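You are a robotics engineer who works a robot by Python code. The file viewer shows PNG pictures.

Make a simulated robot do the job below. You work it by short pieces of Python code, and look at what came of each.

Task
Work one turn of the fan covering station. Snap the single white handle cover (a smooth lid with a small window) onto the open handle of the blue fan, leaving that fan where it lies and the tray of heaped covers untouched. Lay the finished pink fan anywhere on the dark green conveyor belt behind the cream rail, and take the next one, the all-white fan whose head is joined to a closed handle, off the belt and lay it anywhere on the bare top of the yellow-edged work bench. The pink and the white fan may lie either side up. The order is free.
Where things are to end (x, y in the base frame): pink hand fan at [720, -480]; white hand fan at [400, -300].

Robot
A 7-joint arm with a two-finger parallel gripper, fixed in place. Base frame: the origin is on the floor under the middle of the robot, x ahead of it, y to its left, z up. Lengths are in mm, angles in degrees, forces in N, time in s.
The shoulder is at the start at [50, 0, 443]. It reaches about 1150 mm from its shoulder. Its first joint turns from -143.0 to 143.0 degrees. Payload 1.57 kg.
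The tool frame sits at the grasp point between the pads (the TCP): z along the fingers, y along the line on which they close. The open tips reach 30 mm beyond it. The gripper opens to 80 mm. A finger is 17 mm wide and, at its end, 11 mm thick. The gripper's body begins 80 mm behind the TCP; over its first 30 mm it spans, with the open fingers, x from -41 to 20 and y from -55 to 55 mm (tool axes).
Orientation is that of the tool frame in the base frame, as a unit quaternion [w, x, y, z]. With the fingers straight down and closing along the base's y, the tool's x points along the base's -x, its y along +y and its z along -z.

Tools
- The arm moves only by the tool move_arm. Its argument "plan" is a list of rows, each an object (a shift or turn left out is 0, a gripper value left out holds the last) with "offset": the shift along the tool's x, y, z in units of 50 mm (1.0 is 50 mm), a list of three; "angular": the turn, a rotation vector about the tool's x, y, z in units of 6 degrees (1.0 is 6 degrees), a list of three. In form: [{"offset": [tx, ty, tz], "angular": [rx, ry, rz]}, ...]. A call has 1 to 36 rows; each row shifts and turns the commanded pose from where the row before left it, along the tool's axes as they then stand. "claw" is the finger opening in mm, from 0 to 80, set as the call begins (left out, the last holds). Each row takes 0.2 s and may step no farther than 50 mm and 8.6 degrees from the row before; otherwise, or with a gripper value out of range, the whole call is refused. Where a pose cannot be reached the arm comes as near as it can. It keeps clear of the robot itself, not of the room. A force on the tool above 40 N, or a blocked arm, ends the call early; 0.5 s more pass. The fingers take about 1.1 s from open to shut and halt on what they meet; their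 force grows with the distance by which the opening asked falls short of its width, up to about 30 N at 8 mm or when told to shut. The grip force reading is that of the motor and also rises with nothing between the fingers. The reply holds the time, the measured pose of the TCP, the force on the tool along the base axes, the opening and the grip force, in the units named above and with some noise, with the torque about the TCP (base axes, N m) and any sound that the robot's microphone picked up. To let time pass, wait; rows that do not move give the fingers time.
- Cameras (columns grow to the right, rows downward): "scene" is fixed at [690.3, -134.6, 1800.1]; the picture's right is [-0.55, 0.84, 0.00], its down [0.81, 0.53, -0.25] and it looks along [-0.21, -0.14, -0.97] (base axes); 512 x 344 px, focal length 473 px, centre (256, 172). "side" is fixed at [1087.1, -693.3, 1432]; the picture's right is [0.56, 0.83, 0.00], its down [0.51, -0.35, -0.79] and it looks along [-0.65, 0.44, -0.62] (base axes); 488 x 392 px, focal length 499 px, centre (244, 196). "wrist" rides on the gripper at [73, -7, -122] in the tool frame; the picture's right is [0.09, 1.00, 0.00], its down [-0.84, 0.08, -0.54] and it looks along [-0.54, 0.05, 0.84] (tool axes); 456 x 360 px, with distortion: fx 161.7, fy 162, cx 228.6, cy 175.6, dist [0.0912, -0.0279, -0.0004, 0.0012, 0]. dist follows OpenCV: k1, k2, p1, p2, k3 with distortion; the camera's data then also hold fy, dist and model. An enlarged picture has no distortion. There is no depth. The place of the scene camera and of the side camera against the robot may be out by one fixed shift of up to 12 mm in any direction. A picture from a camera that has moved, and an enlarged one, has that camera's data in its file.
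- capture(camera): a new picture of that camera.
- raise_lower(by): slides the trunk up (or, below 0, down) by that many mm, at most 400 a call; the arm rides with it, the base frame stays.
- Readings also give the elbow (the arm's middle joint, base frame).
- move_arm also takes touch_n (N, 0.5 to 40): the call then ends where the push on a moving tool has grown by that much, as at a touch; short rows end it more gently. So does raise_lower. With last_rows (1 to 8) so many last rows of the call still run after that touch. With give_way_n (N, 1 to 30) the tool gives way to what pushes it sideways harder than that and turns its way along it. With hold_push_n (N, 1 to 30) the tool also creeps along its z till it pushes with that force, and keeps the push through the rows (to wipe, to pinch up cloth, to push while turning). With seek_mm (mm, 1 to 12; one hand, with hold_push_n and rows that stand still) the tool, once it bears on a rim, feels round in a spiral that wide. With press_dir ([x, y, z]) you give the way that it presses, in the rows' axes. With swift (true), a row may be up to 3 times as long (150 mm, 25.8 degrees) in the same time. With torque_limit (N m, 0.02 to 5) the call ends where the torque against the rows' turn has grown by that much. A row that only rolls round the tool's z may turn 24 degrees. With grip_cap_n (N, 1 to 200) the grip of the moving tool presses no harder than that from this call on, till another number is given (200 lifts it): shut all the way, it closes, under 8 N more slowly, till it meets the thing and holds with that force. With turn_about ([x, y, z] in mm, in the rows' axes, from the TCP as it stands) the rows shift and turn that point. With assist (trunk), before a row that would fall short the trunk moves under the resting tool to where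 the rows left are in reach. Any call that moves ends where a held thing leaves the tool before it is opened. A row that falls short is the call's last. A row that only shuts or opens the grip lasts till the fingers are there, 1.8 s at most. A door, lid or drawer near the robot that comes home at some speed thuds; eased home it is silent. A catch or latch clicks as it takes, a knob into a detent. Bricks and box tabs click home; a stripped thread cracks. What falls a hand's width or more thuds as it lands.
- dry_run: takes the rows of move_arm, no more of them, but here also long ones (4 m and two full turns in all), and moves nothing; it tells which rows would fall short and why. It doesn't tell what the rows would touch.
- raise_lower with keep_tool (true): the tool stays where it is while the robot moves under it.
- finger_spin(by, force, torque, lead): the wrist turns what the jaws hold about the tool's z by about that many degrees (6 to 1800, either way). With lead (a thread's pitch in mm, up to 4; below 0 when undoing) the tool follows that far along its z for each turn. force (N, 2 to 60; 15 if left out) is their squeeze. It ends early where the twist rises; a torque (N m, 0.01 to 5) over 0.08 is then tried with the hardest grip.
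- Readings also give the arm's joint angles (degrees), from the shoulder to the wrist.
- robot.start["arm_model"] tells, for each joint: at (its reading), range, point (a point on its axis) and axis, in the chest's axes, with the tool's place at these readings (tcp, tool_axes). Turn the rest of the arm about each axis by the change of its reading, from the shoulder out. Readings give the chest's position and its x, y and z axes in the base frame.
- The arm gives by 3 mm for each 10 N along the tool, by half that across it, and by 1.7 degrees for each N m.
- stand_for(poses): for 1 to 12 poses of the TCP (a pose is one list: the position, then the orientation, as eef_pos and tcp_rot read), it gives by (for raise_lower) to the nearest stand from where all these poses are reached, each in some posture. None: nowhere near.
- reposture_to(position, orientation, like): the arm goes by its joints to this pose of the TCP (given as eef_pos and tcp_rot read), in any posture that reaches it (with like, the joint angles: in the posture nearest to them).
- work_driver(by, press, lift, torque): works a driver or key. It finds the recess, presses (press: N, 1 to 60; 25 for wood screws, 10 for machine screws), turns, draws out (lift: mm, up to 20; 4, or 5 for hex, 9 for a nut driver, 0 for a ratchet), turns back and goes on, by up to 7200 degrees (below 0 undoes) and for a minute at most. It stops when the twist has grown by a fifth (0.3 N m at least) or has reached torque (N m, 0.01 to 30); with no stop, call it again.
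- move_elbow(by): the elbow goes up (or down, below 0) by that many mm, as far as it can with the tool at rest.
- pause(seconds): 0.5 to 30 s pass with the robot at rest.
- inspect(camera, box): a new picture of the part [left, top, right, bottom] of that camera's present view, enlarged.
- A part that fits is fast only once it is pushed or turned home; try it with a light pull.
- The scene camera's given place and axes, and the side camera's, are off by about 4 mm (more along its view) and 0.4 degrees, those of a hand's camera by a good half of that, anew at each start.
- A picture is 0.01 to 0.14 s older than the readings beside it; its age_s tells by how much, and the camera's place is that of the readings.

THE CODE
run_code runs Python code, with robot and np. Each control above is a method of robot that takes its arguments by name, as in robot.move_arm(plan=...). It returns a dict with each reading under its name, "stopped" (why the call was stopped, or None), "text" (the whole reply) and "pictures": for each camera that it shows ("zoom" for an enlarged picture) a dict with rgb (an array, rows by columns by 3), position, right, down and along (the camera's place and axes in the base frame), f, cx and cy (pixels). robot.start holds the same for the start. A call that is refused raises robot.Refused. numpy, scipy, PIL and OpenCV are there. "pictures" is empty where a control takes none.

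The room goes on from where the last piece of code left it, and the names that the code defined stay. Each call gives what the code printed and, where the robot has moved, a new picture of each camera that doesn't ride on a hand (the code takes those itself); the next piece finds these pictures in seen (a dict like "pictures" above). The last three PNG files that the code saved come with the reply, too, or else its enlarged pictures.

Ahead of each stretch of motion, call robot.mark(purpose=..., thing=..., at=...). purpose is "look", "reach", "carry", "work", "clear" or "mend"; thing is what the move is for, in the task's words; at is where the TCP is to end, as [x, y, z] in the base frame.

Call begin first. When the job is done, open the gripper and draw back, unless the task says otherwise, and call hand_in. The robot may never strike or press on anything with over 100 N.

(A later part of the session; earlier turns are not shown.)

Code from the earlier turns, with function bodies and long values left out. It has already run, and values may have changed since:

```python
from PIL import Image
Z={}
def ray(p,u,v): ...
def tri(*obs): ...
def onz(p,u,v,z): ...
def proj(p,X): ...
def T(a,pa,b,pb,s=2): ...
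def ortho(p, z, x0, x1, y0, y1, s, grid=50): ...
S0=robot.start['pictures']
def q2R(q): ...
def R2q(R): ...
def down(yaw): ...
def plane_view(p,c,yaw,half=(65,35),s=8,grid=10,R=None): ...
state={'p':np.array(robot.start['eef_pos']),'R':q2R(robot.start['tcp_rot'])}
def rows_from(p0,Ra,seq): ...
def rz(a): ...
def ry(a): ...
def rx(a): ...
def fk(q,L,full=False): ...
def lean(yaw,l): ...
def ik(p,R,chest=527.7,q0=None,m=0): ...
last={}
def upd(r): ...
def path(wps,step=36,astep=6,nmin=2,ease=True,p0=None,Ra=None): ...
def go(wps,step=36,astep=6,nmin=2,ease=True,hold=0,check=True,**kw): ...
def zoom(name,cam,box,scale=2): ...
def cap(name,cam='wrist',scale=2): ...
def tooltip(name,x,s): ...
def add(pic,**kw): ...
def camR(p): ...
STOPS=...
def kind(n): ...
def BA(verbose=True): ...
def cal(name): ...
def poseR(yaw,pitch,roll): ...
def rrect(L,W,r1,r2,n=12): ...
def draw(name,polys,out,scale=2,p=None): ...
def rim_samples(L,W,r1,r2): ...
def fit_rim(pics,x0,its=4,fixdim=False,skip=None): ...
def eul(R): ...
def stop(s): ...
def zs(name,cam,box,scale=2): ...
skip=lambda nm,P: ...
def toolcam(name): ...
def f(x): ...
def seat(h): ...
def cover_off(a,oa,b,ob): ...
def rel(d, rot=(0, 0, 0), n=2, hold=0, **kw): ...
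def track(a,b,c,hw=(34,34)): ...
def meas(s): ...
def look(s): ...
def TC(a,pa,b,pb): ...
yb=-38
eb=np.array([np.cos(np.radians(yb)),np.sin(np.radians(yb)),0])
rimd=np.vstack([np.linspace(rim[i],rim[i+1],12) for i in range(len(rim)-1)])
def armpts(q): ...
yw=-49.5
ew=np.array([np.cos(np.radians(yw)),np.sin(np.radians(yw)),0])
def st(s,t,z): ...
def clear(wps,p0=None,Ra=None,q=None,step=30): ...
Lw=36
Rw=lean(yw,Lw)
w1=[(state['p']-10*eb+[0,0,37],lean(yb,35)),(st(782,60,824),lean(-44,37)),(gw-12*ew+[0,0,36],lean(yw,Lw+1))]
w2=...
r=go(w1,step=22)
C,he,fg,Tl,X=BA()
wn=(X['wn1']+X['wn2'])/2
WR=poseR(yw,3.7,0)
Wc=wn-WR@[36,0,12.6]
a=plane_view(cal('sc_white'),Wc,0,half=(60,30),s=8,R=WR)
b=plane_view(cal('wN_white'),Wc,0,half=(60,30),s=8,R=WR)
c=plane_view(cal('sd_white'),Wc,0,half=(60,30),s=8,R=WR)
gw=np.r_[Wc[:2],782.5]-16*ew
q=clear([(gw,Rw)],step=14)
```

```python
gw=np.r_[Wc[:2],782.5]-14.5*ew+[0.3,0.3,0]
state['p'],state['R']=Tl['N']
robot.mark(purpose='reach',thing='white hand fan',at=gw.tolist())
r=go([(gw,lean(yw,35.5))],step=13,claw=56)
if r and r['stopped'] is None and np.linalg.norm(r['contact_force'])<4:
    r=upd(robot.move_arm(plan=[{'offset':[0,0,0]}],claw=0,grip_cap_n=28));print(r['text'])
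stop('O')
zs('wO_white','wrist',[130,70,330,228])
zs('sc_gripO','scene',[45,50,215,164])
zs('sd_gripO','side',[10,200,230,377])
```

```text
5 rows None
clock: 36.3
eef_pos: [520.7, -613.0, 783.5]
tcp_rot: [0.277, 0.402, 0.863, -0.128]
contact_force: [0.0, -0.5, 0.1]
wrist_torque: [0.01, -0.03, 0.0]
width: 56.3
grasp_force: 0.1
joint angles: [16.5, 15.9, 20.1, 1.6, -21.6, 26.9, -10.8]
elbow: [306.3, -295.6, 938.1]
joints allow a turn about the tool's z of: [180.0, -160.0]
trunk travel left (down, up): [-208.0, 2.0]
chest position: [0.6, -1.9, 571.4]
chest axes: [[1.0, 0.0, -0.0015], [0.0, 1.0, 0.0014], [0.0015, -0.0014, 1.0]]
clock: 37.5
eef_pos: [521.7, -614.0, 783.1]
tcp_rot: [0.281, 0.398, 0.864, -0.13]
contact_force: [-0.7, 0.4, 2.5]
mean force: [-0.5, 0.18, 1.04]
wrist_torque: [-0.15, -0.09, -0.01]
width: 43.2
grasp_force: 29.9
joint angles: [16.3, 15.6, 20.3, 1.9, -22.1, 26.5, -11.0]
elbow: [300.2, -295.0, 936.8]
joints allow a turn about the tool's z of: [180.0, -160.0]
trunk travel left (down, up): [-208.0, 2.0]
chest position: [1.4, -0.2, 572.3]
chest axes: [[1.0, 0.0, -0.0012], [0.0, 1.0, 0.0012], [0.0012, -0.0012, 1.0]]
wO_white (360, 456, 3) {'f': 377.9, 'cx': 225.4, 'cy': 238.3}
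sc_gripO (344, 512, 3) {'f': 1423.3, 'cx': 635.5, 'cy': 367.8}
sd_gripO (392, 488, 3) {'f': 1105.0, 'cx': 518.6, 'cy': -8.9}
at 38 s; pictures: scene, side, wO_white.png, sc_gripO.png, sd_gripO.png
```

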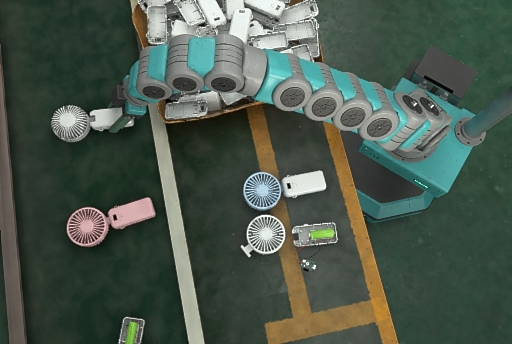

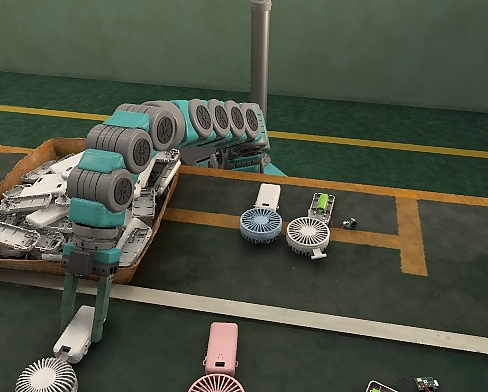

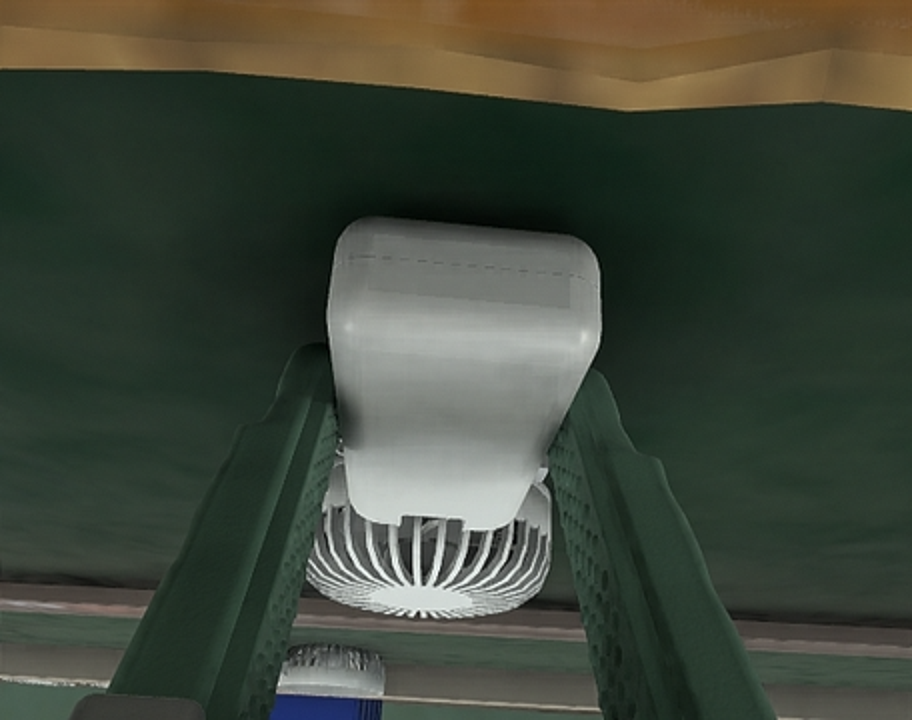

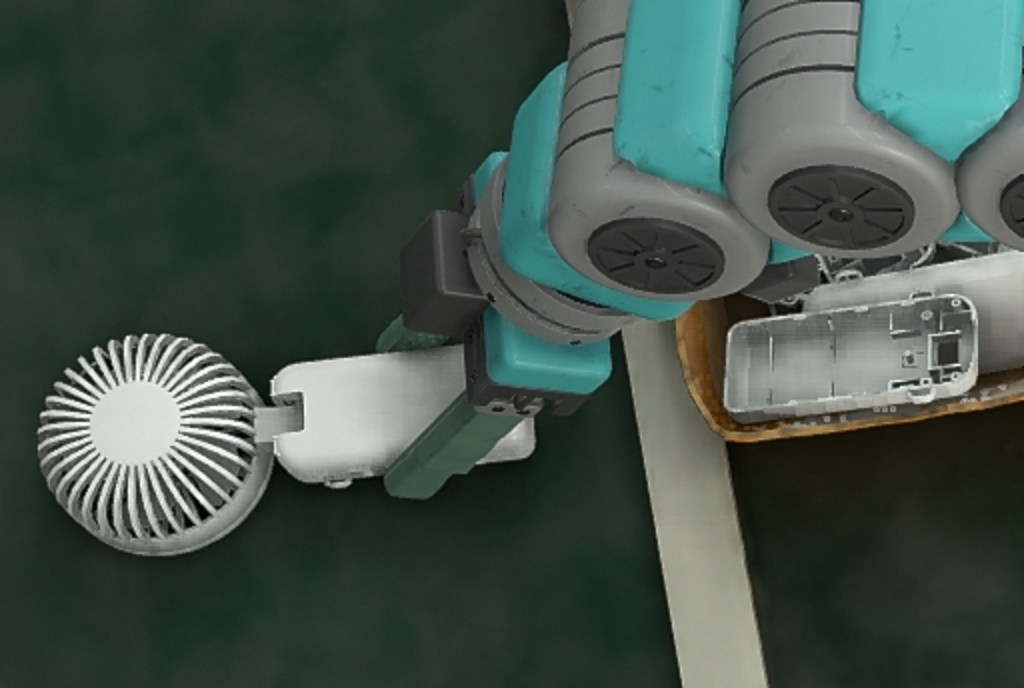

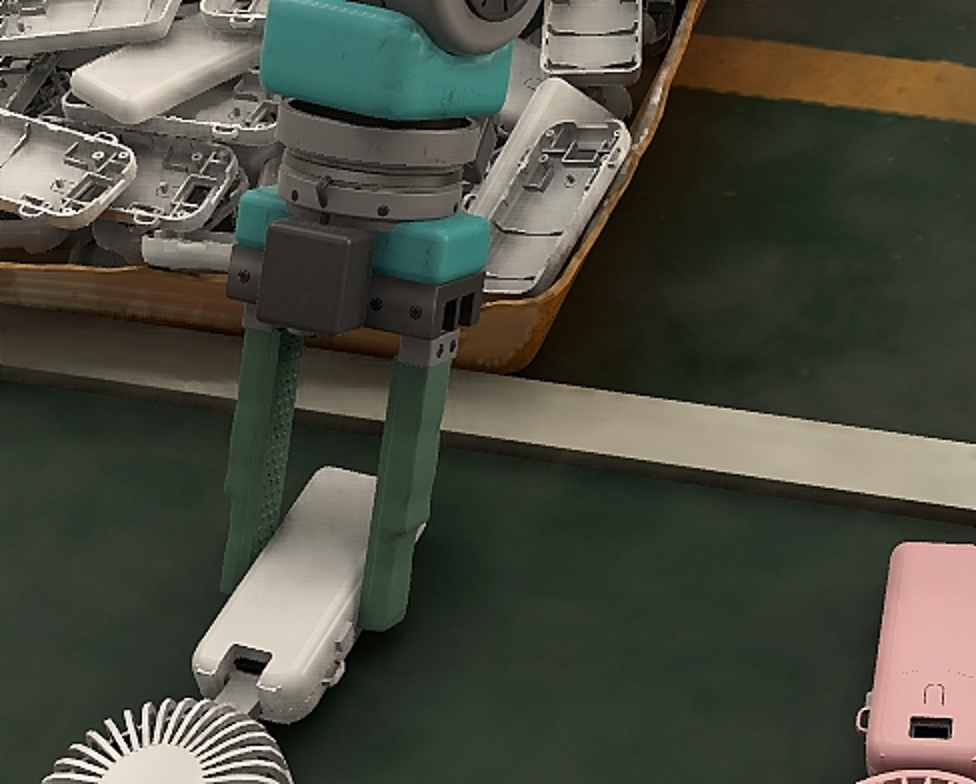

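```python
w2=[(st(799,-62,808),Rw),(st(784,10,825),lean(-48,Lw)),(st(738,62,836),lean(-45.5,Lw)),(st(600,70,836),lean(-45,Lw)),(st(470,70,822),lean(-45,Lw)),(st(437,69,794),lean(-45,Lw))]
robot.mark(purpose='carry',thing='white hand fan',at=st(437,69,783).tolist())
r=go(w2,step=26)
stop('P')
zs('wP_white','wrist',[130,70,330,228])
```

```text
20 rows None
clock: 42.6
eef_pos: [357.4, -260.6, 796.8]
tcp_rot: [0.282, 0.365, 0.879, -0.116]
contact_force: [0.0, 0.8, -0.3]
wrist_torque: [0.04, 0.03, -0.01]
width: 43.2
grasp_force: 29.3
joint angles: [26.7, -7.3, 11.4, 29.7, -41.4, 18.2, 36.6]
elbow: [27.9, -79.5, 1060.5]
joints allow a turn about the tool's z of: [50.0, -230.0]
trunk travel left (down, up): [-208.0, 2.0]
chest position: [0.0, -0.4, 572.2]
chest axes: [[1.0, 0.0, 0.0003], [0.0, 1.0, -0.0003], [-0.0003, 0.0003, 1.0]]
wP_white (360, 456, 3) {'f': 377.9, 'cx': 225.4, 'cy': 238.3}
at 43 s; pictures: scene, side, wP_white.png
```

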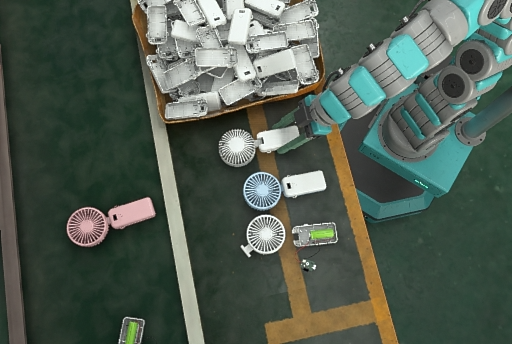

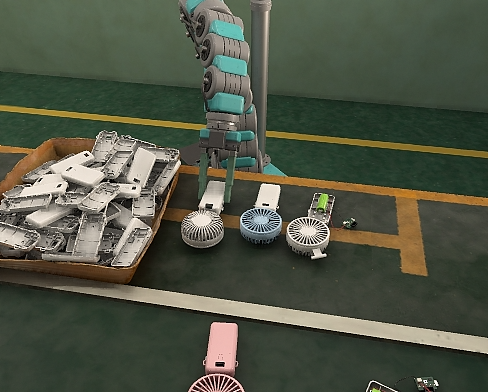

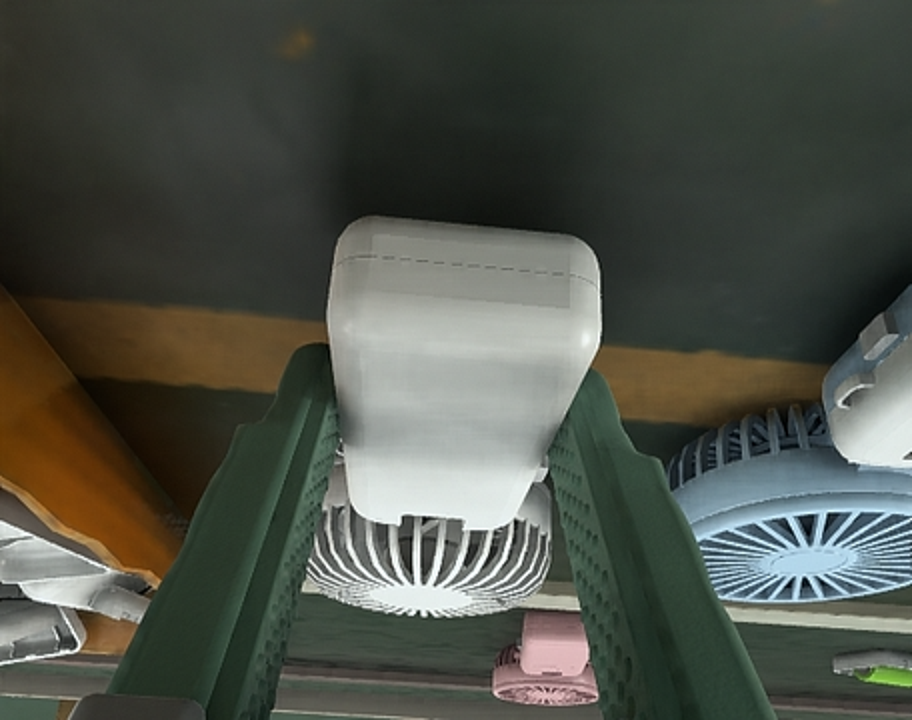

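```python
r=go([(st(437,69.5,777),lean(-45,Lw))],step=2.2,ease=False,touch_n=2.5)
if r and r['stopped'] and r['eef_pos'][2]<786.5:
    end=st(385,72,880)
    robot.mark(purpose='clear',thing='white hand fan',at=end.tolist())
    r=upd(robot.move_arm(plan=[{'offset':[0,0,0]}],claw=70));print(r['width'],r['contact_force'])
    r=go([(st(424,70,815),lean(-45,Lw)),(end,lean(-45,30))],step=26)
zoom('sc_end_bench','scene',[200,100,370,214])
zoom('sc_end_pink','scene',[50,170,190,264])
zoom('sd_end_bench','side',[170,165,300,270])
```

```text
10 rows stopped in row 8: the force on the tool changed by as much as was asked; the commanded pose now lies on the row's line, as far along as the tool got
clock: 44.8
eef_pos: [357.8, -259.1, 783.6]
tcp_rot: [0.288, 0.364, 0.877, -0.12]
contact_force: [0.5, -0.5, 0.6]
wrist_torque: [-0.06, 0.01, -0.05]
width: 43.2
grasp_force: 30.1
joint angles: [28.2, -7.3, 10.7, 30.6, -41.4, 16.9, 37.5]
elbow: [35.0, -73.6, 1051.1]
joints allow a turn about the tool's z of: [40.0, -230.0]
trunk travel left (down, up): [-207.0, 3.0]
chest position: [-0.1, -0.4, 572.2]
chest axes: [[1.0, 0.0, 0.0005], [0.0, 1.0, -0.0004], [-0.0005, 0.0004, 1.0]]
stopped in row 8: the force on the tool changed by as much as was asked; the commanded pose now lies on the row's line, as far along as the tool got
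70.3 [-0.3, -0.4, -0.9]
6 rows None
clock: 47.3
eef_pos: [322.8, -219.5, 879.7]
tcp_rot: [0.238, 0.368, 0.893, -0.099]
contact_force: [0.1, -0.4, -0.2]
wrist_torque: [-0.01, -0.01, -0.01]
width: 70.3
grasp_force: 0.0
joint angles: [13.9, -8.2, 9.7, 24.6, -34.7, 27.2, 32.6]
elbow: [2.3, -70.3, 1081.2]
joints allow a turn about the tool's z of: [50.0, -230.0]
trunk travel left (down, up): [-207.0, 3.0]
chest position: [-0.1, -0.4, 572.2]
chest axes: [[1.0, 0.0, 0.0006], [0.0, 1.0, -0.0004], [-0.0006, 0.0004, 1.0]]
sc_end_bench (344, 512, 3) {'f': 1423.3, 'cx': 168.7, 'cy': 217.2}
sc_end_pink (344, 512, 3) {'f': 1728.2, 'cx': 753.4, 'cy': 7.4}
sd_end_bench (392, 488, 3) {'f': 1862.7, 'cx': 277.6, 'cy': 115.7}
at 47 s; pictures: scene, side, sc_end_bench.png, sc_end_pink.png, sd_end_bench.png
```

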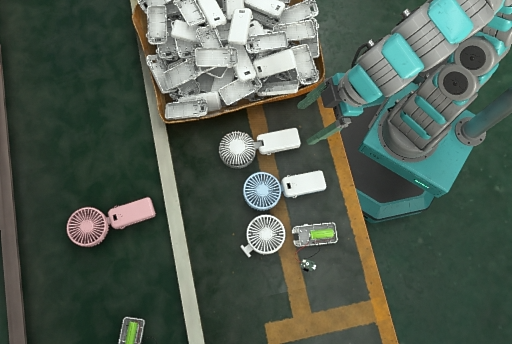

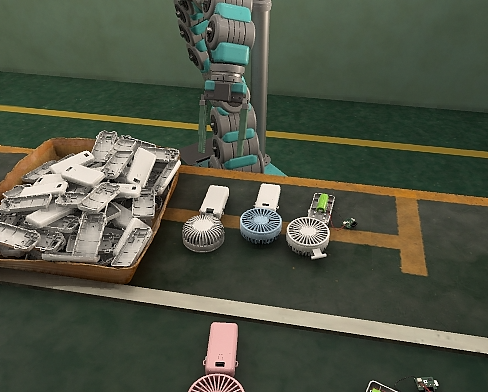

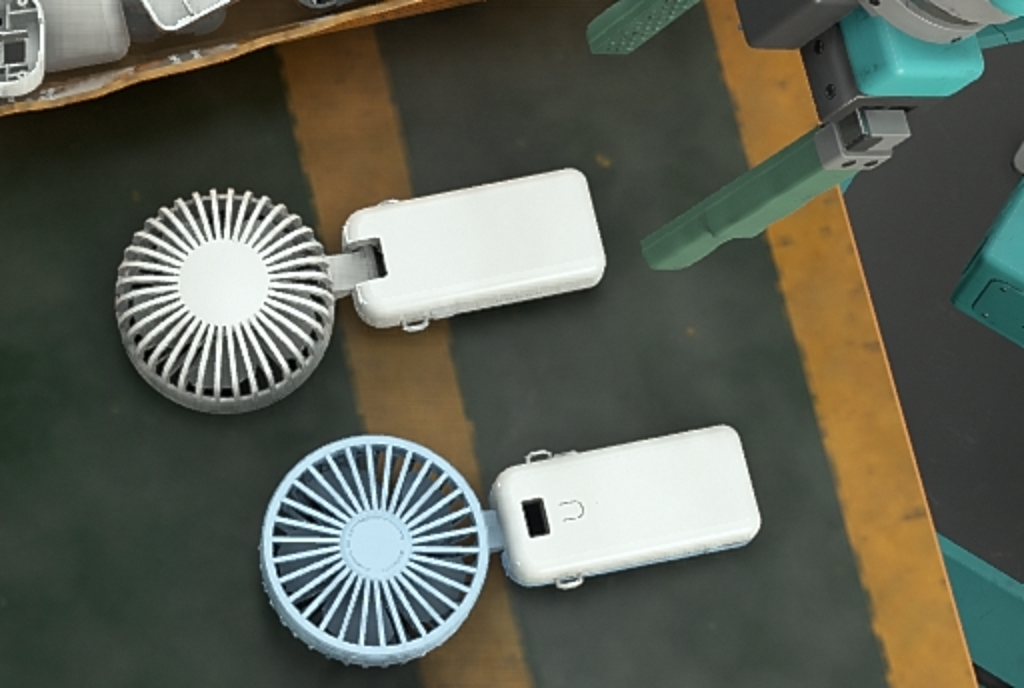

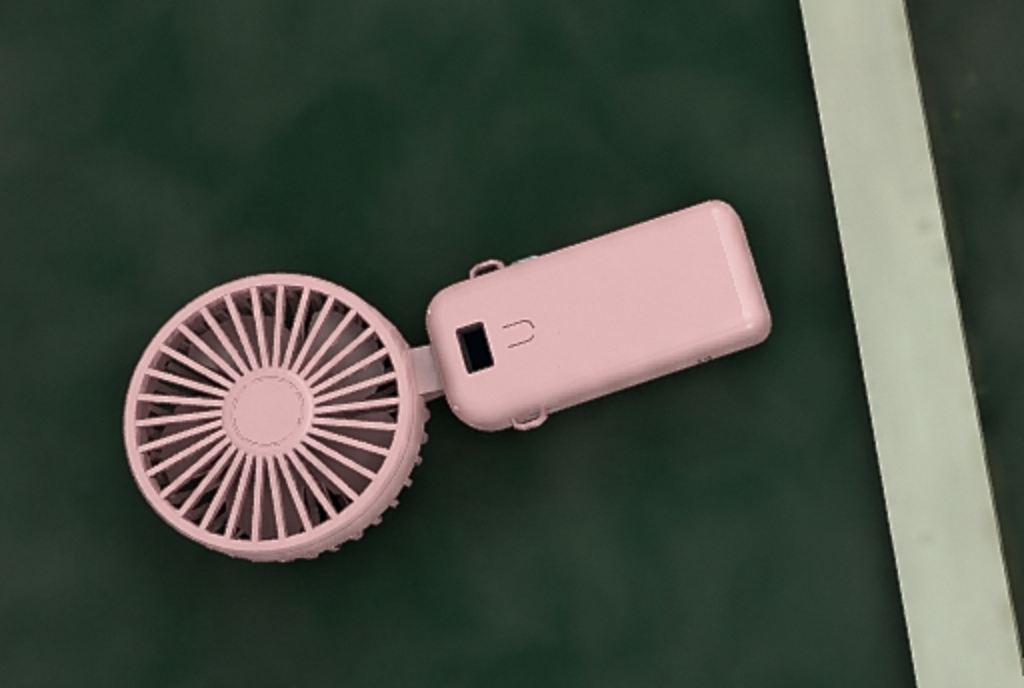

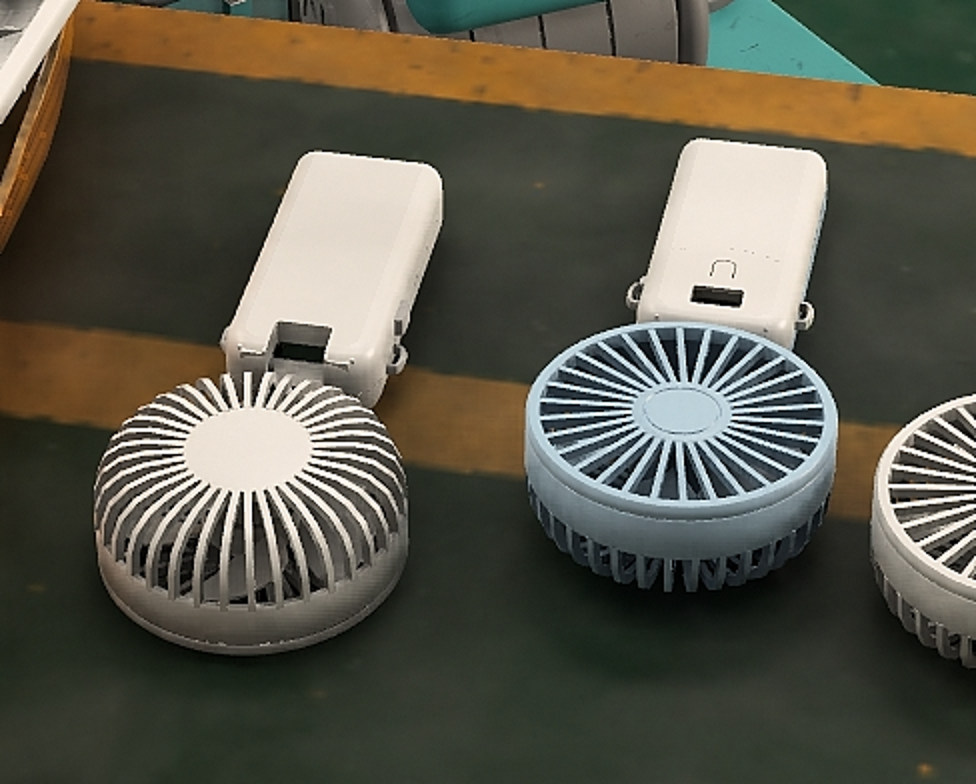

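```python
hub=onz(cal('sc_end_pink'),268/2,411/2,786.5);win=onz(cal('sc_end_pink'),474/2,348/2,778);u=(hub-win)[:2];u/=np.linalg.norm(u);print('pink middle',win[:2]+9*u)
hub=onz(cal('sc_end_bench'),224/2,283/2,785);nt=onz(cal('sc_end_bench'),383/2,256/2,778);u=(hub-nt)[:2];u/=np.linalg.norm(u);print('white middle',nt[:2]+9*u)
print('blue hub now/start',onz(cal('sc_end_bench'),375/2,543/2,786.5),onz(cal('sc_blue'),262/2,340/2,786.5))
a=seen['scene']['rgb'].astype(int);b=S0['scene']['rgb'].astype(int)
Image.fromarray(np.clip(np.abs(a-b)*3,0,255).astype(np.uint8)).resize((1024,688)).save('diff.png')
zoom('sc_tray_end','scene',[120,40,260,134])
Image.fromarray(np.clip(np.abs(Z['sc_tray_end']['rgb'].astype(int)-Z['sc_tray']['rgb'])*3,0,255).astype(np.uint8)).resize((1024,688)).save('diff2.png')
import os;os.remove('sc_tray_end.png')
zoom('w_end_blue','wrist',[275,70,395,165])
```

```text
pink middle [ 720.13 -480.33]
white middle [ 399.29 -301.73]
blue hub now/start [ 489.5  -237.48  786.5 ] [ 490.23 -236.18  786.5 ]
sc_tray_end (344, 512, 3) {'f': 1728.2, 'cx': 497.4, 'cy': 482.9}
w_end_blue (360, 456, 3) {'f': 634.5, 'cx': -166.3, 'cy': 398.3}
at 47 s; pictures: diff.png, diff2.png, w_end_blue.png
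```

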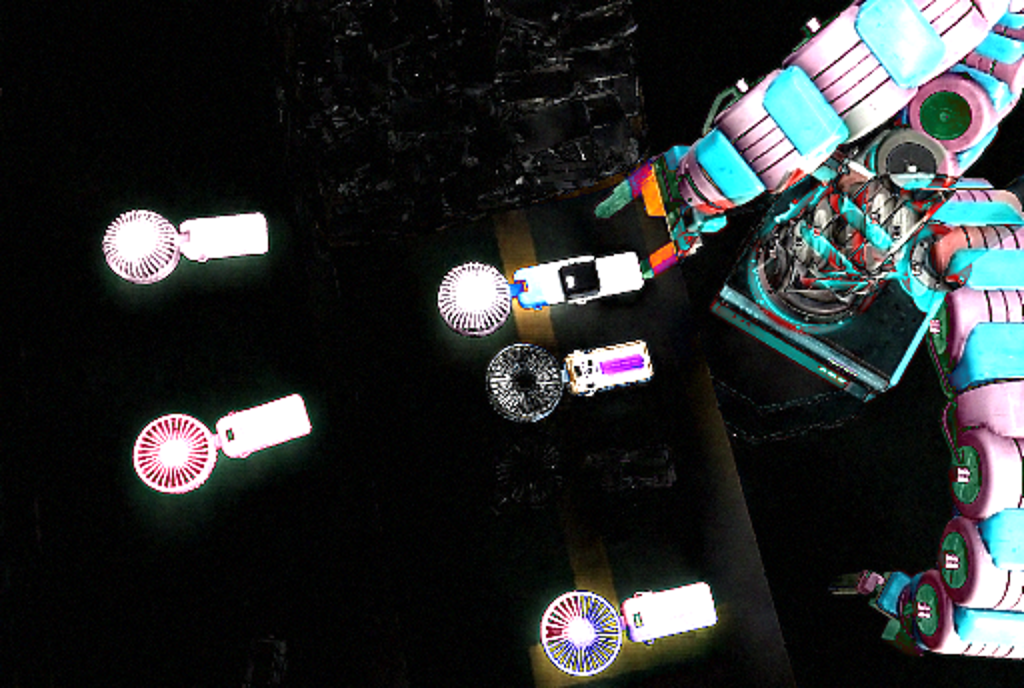

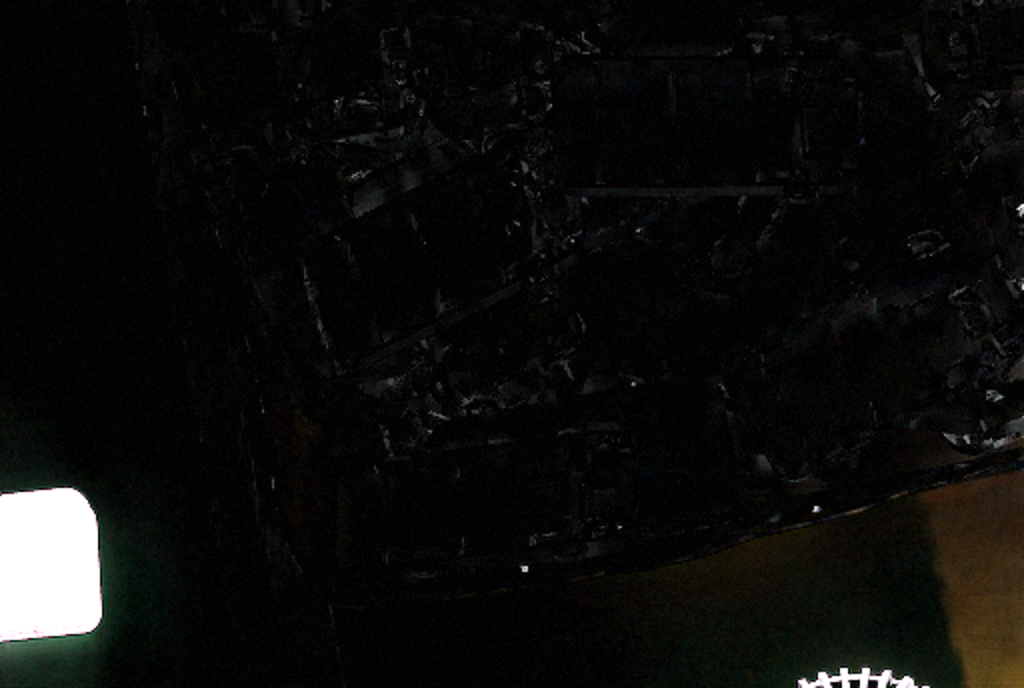

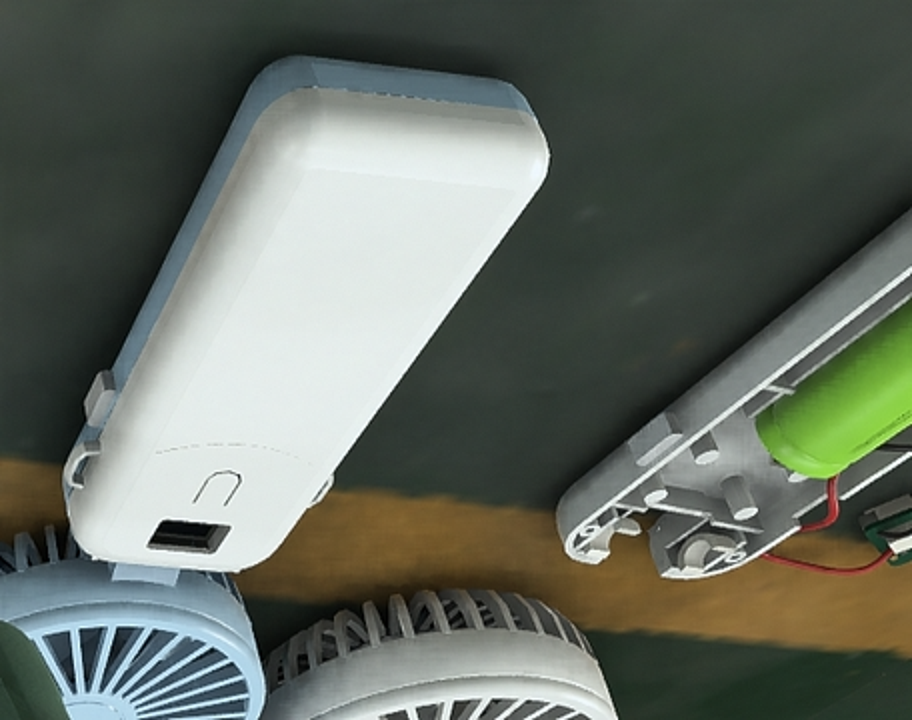

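Request:
hand_in()

```text
Handed in.
```

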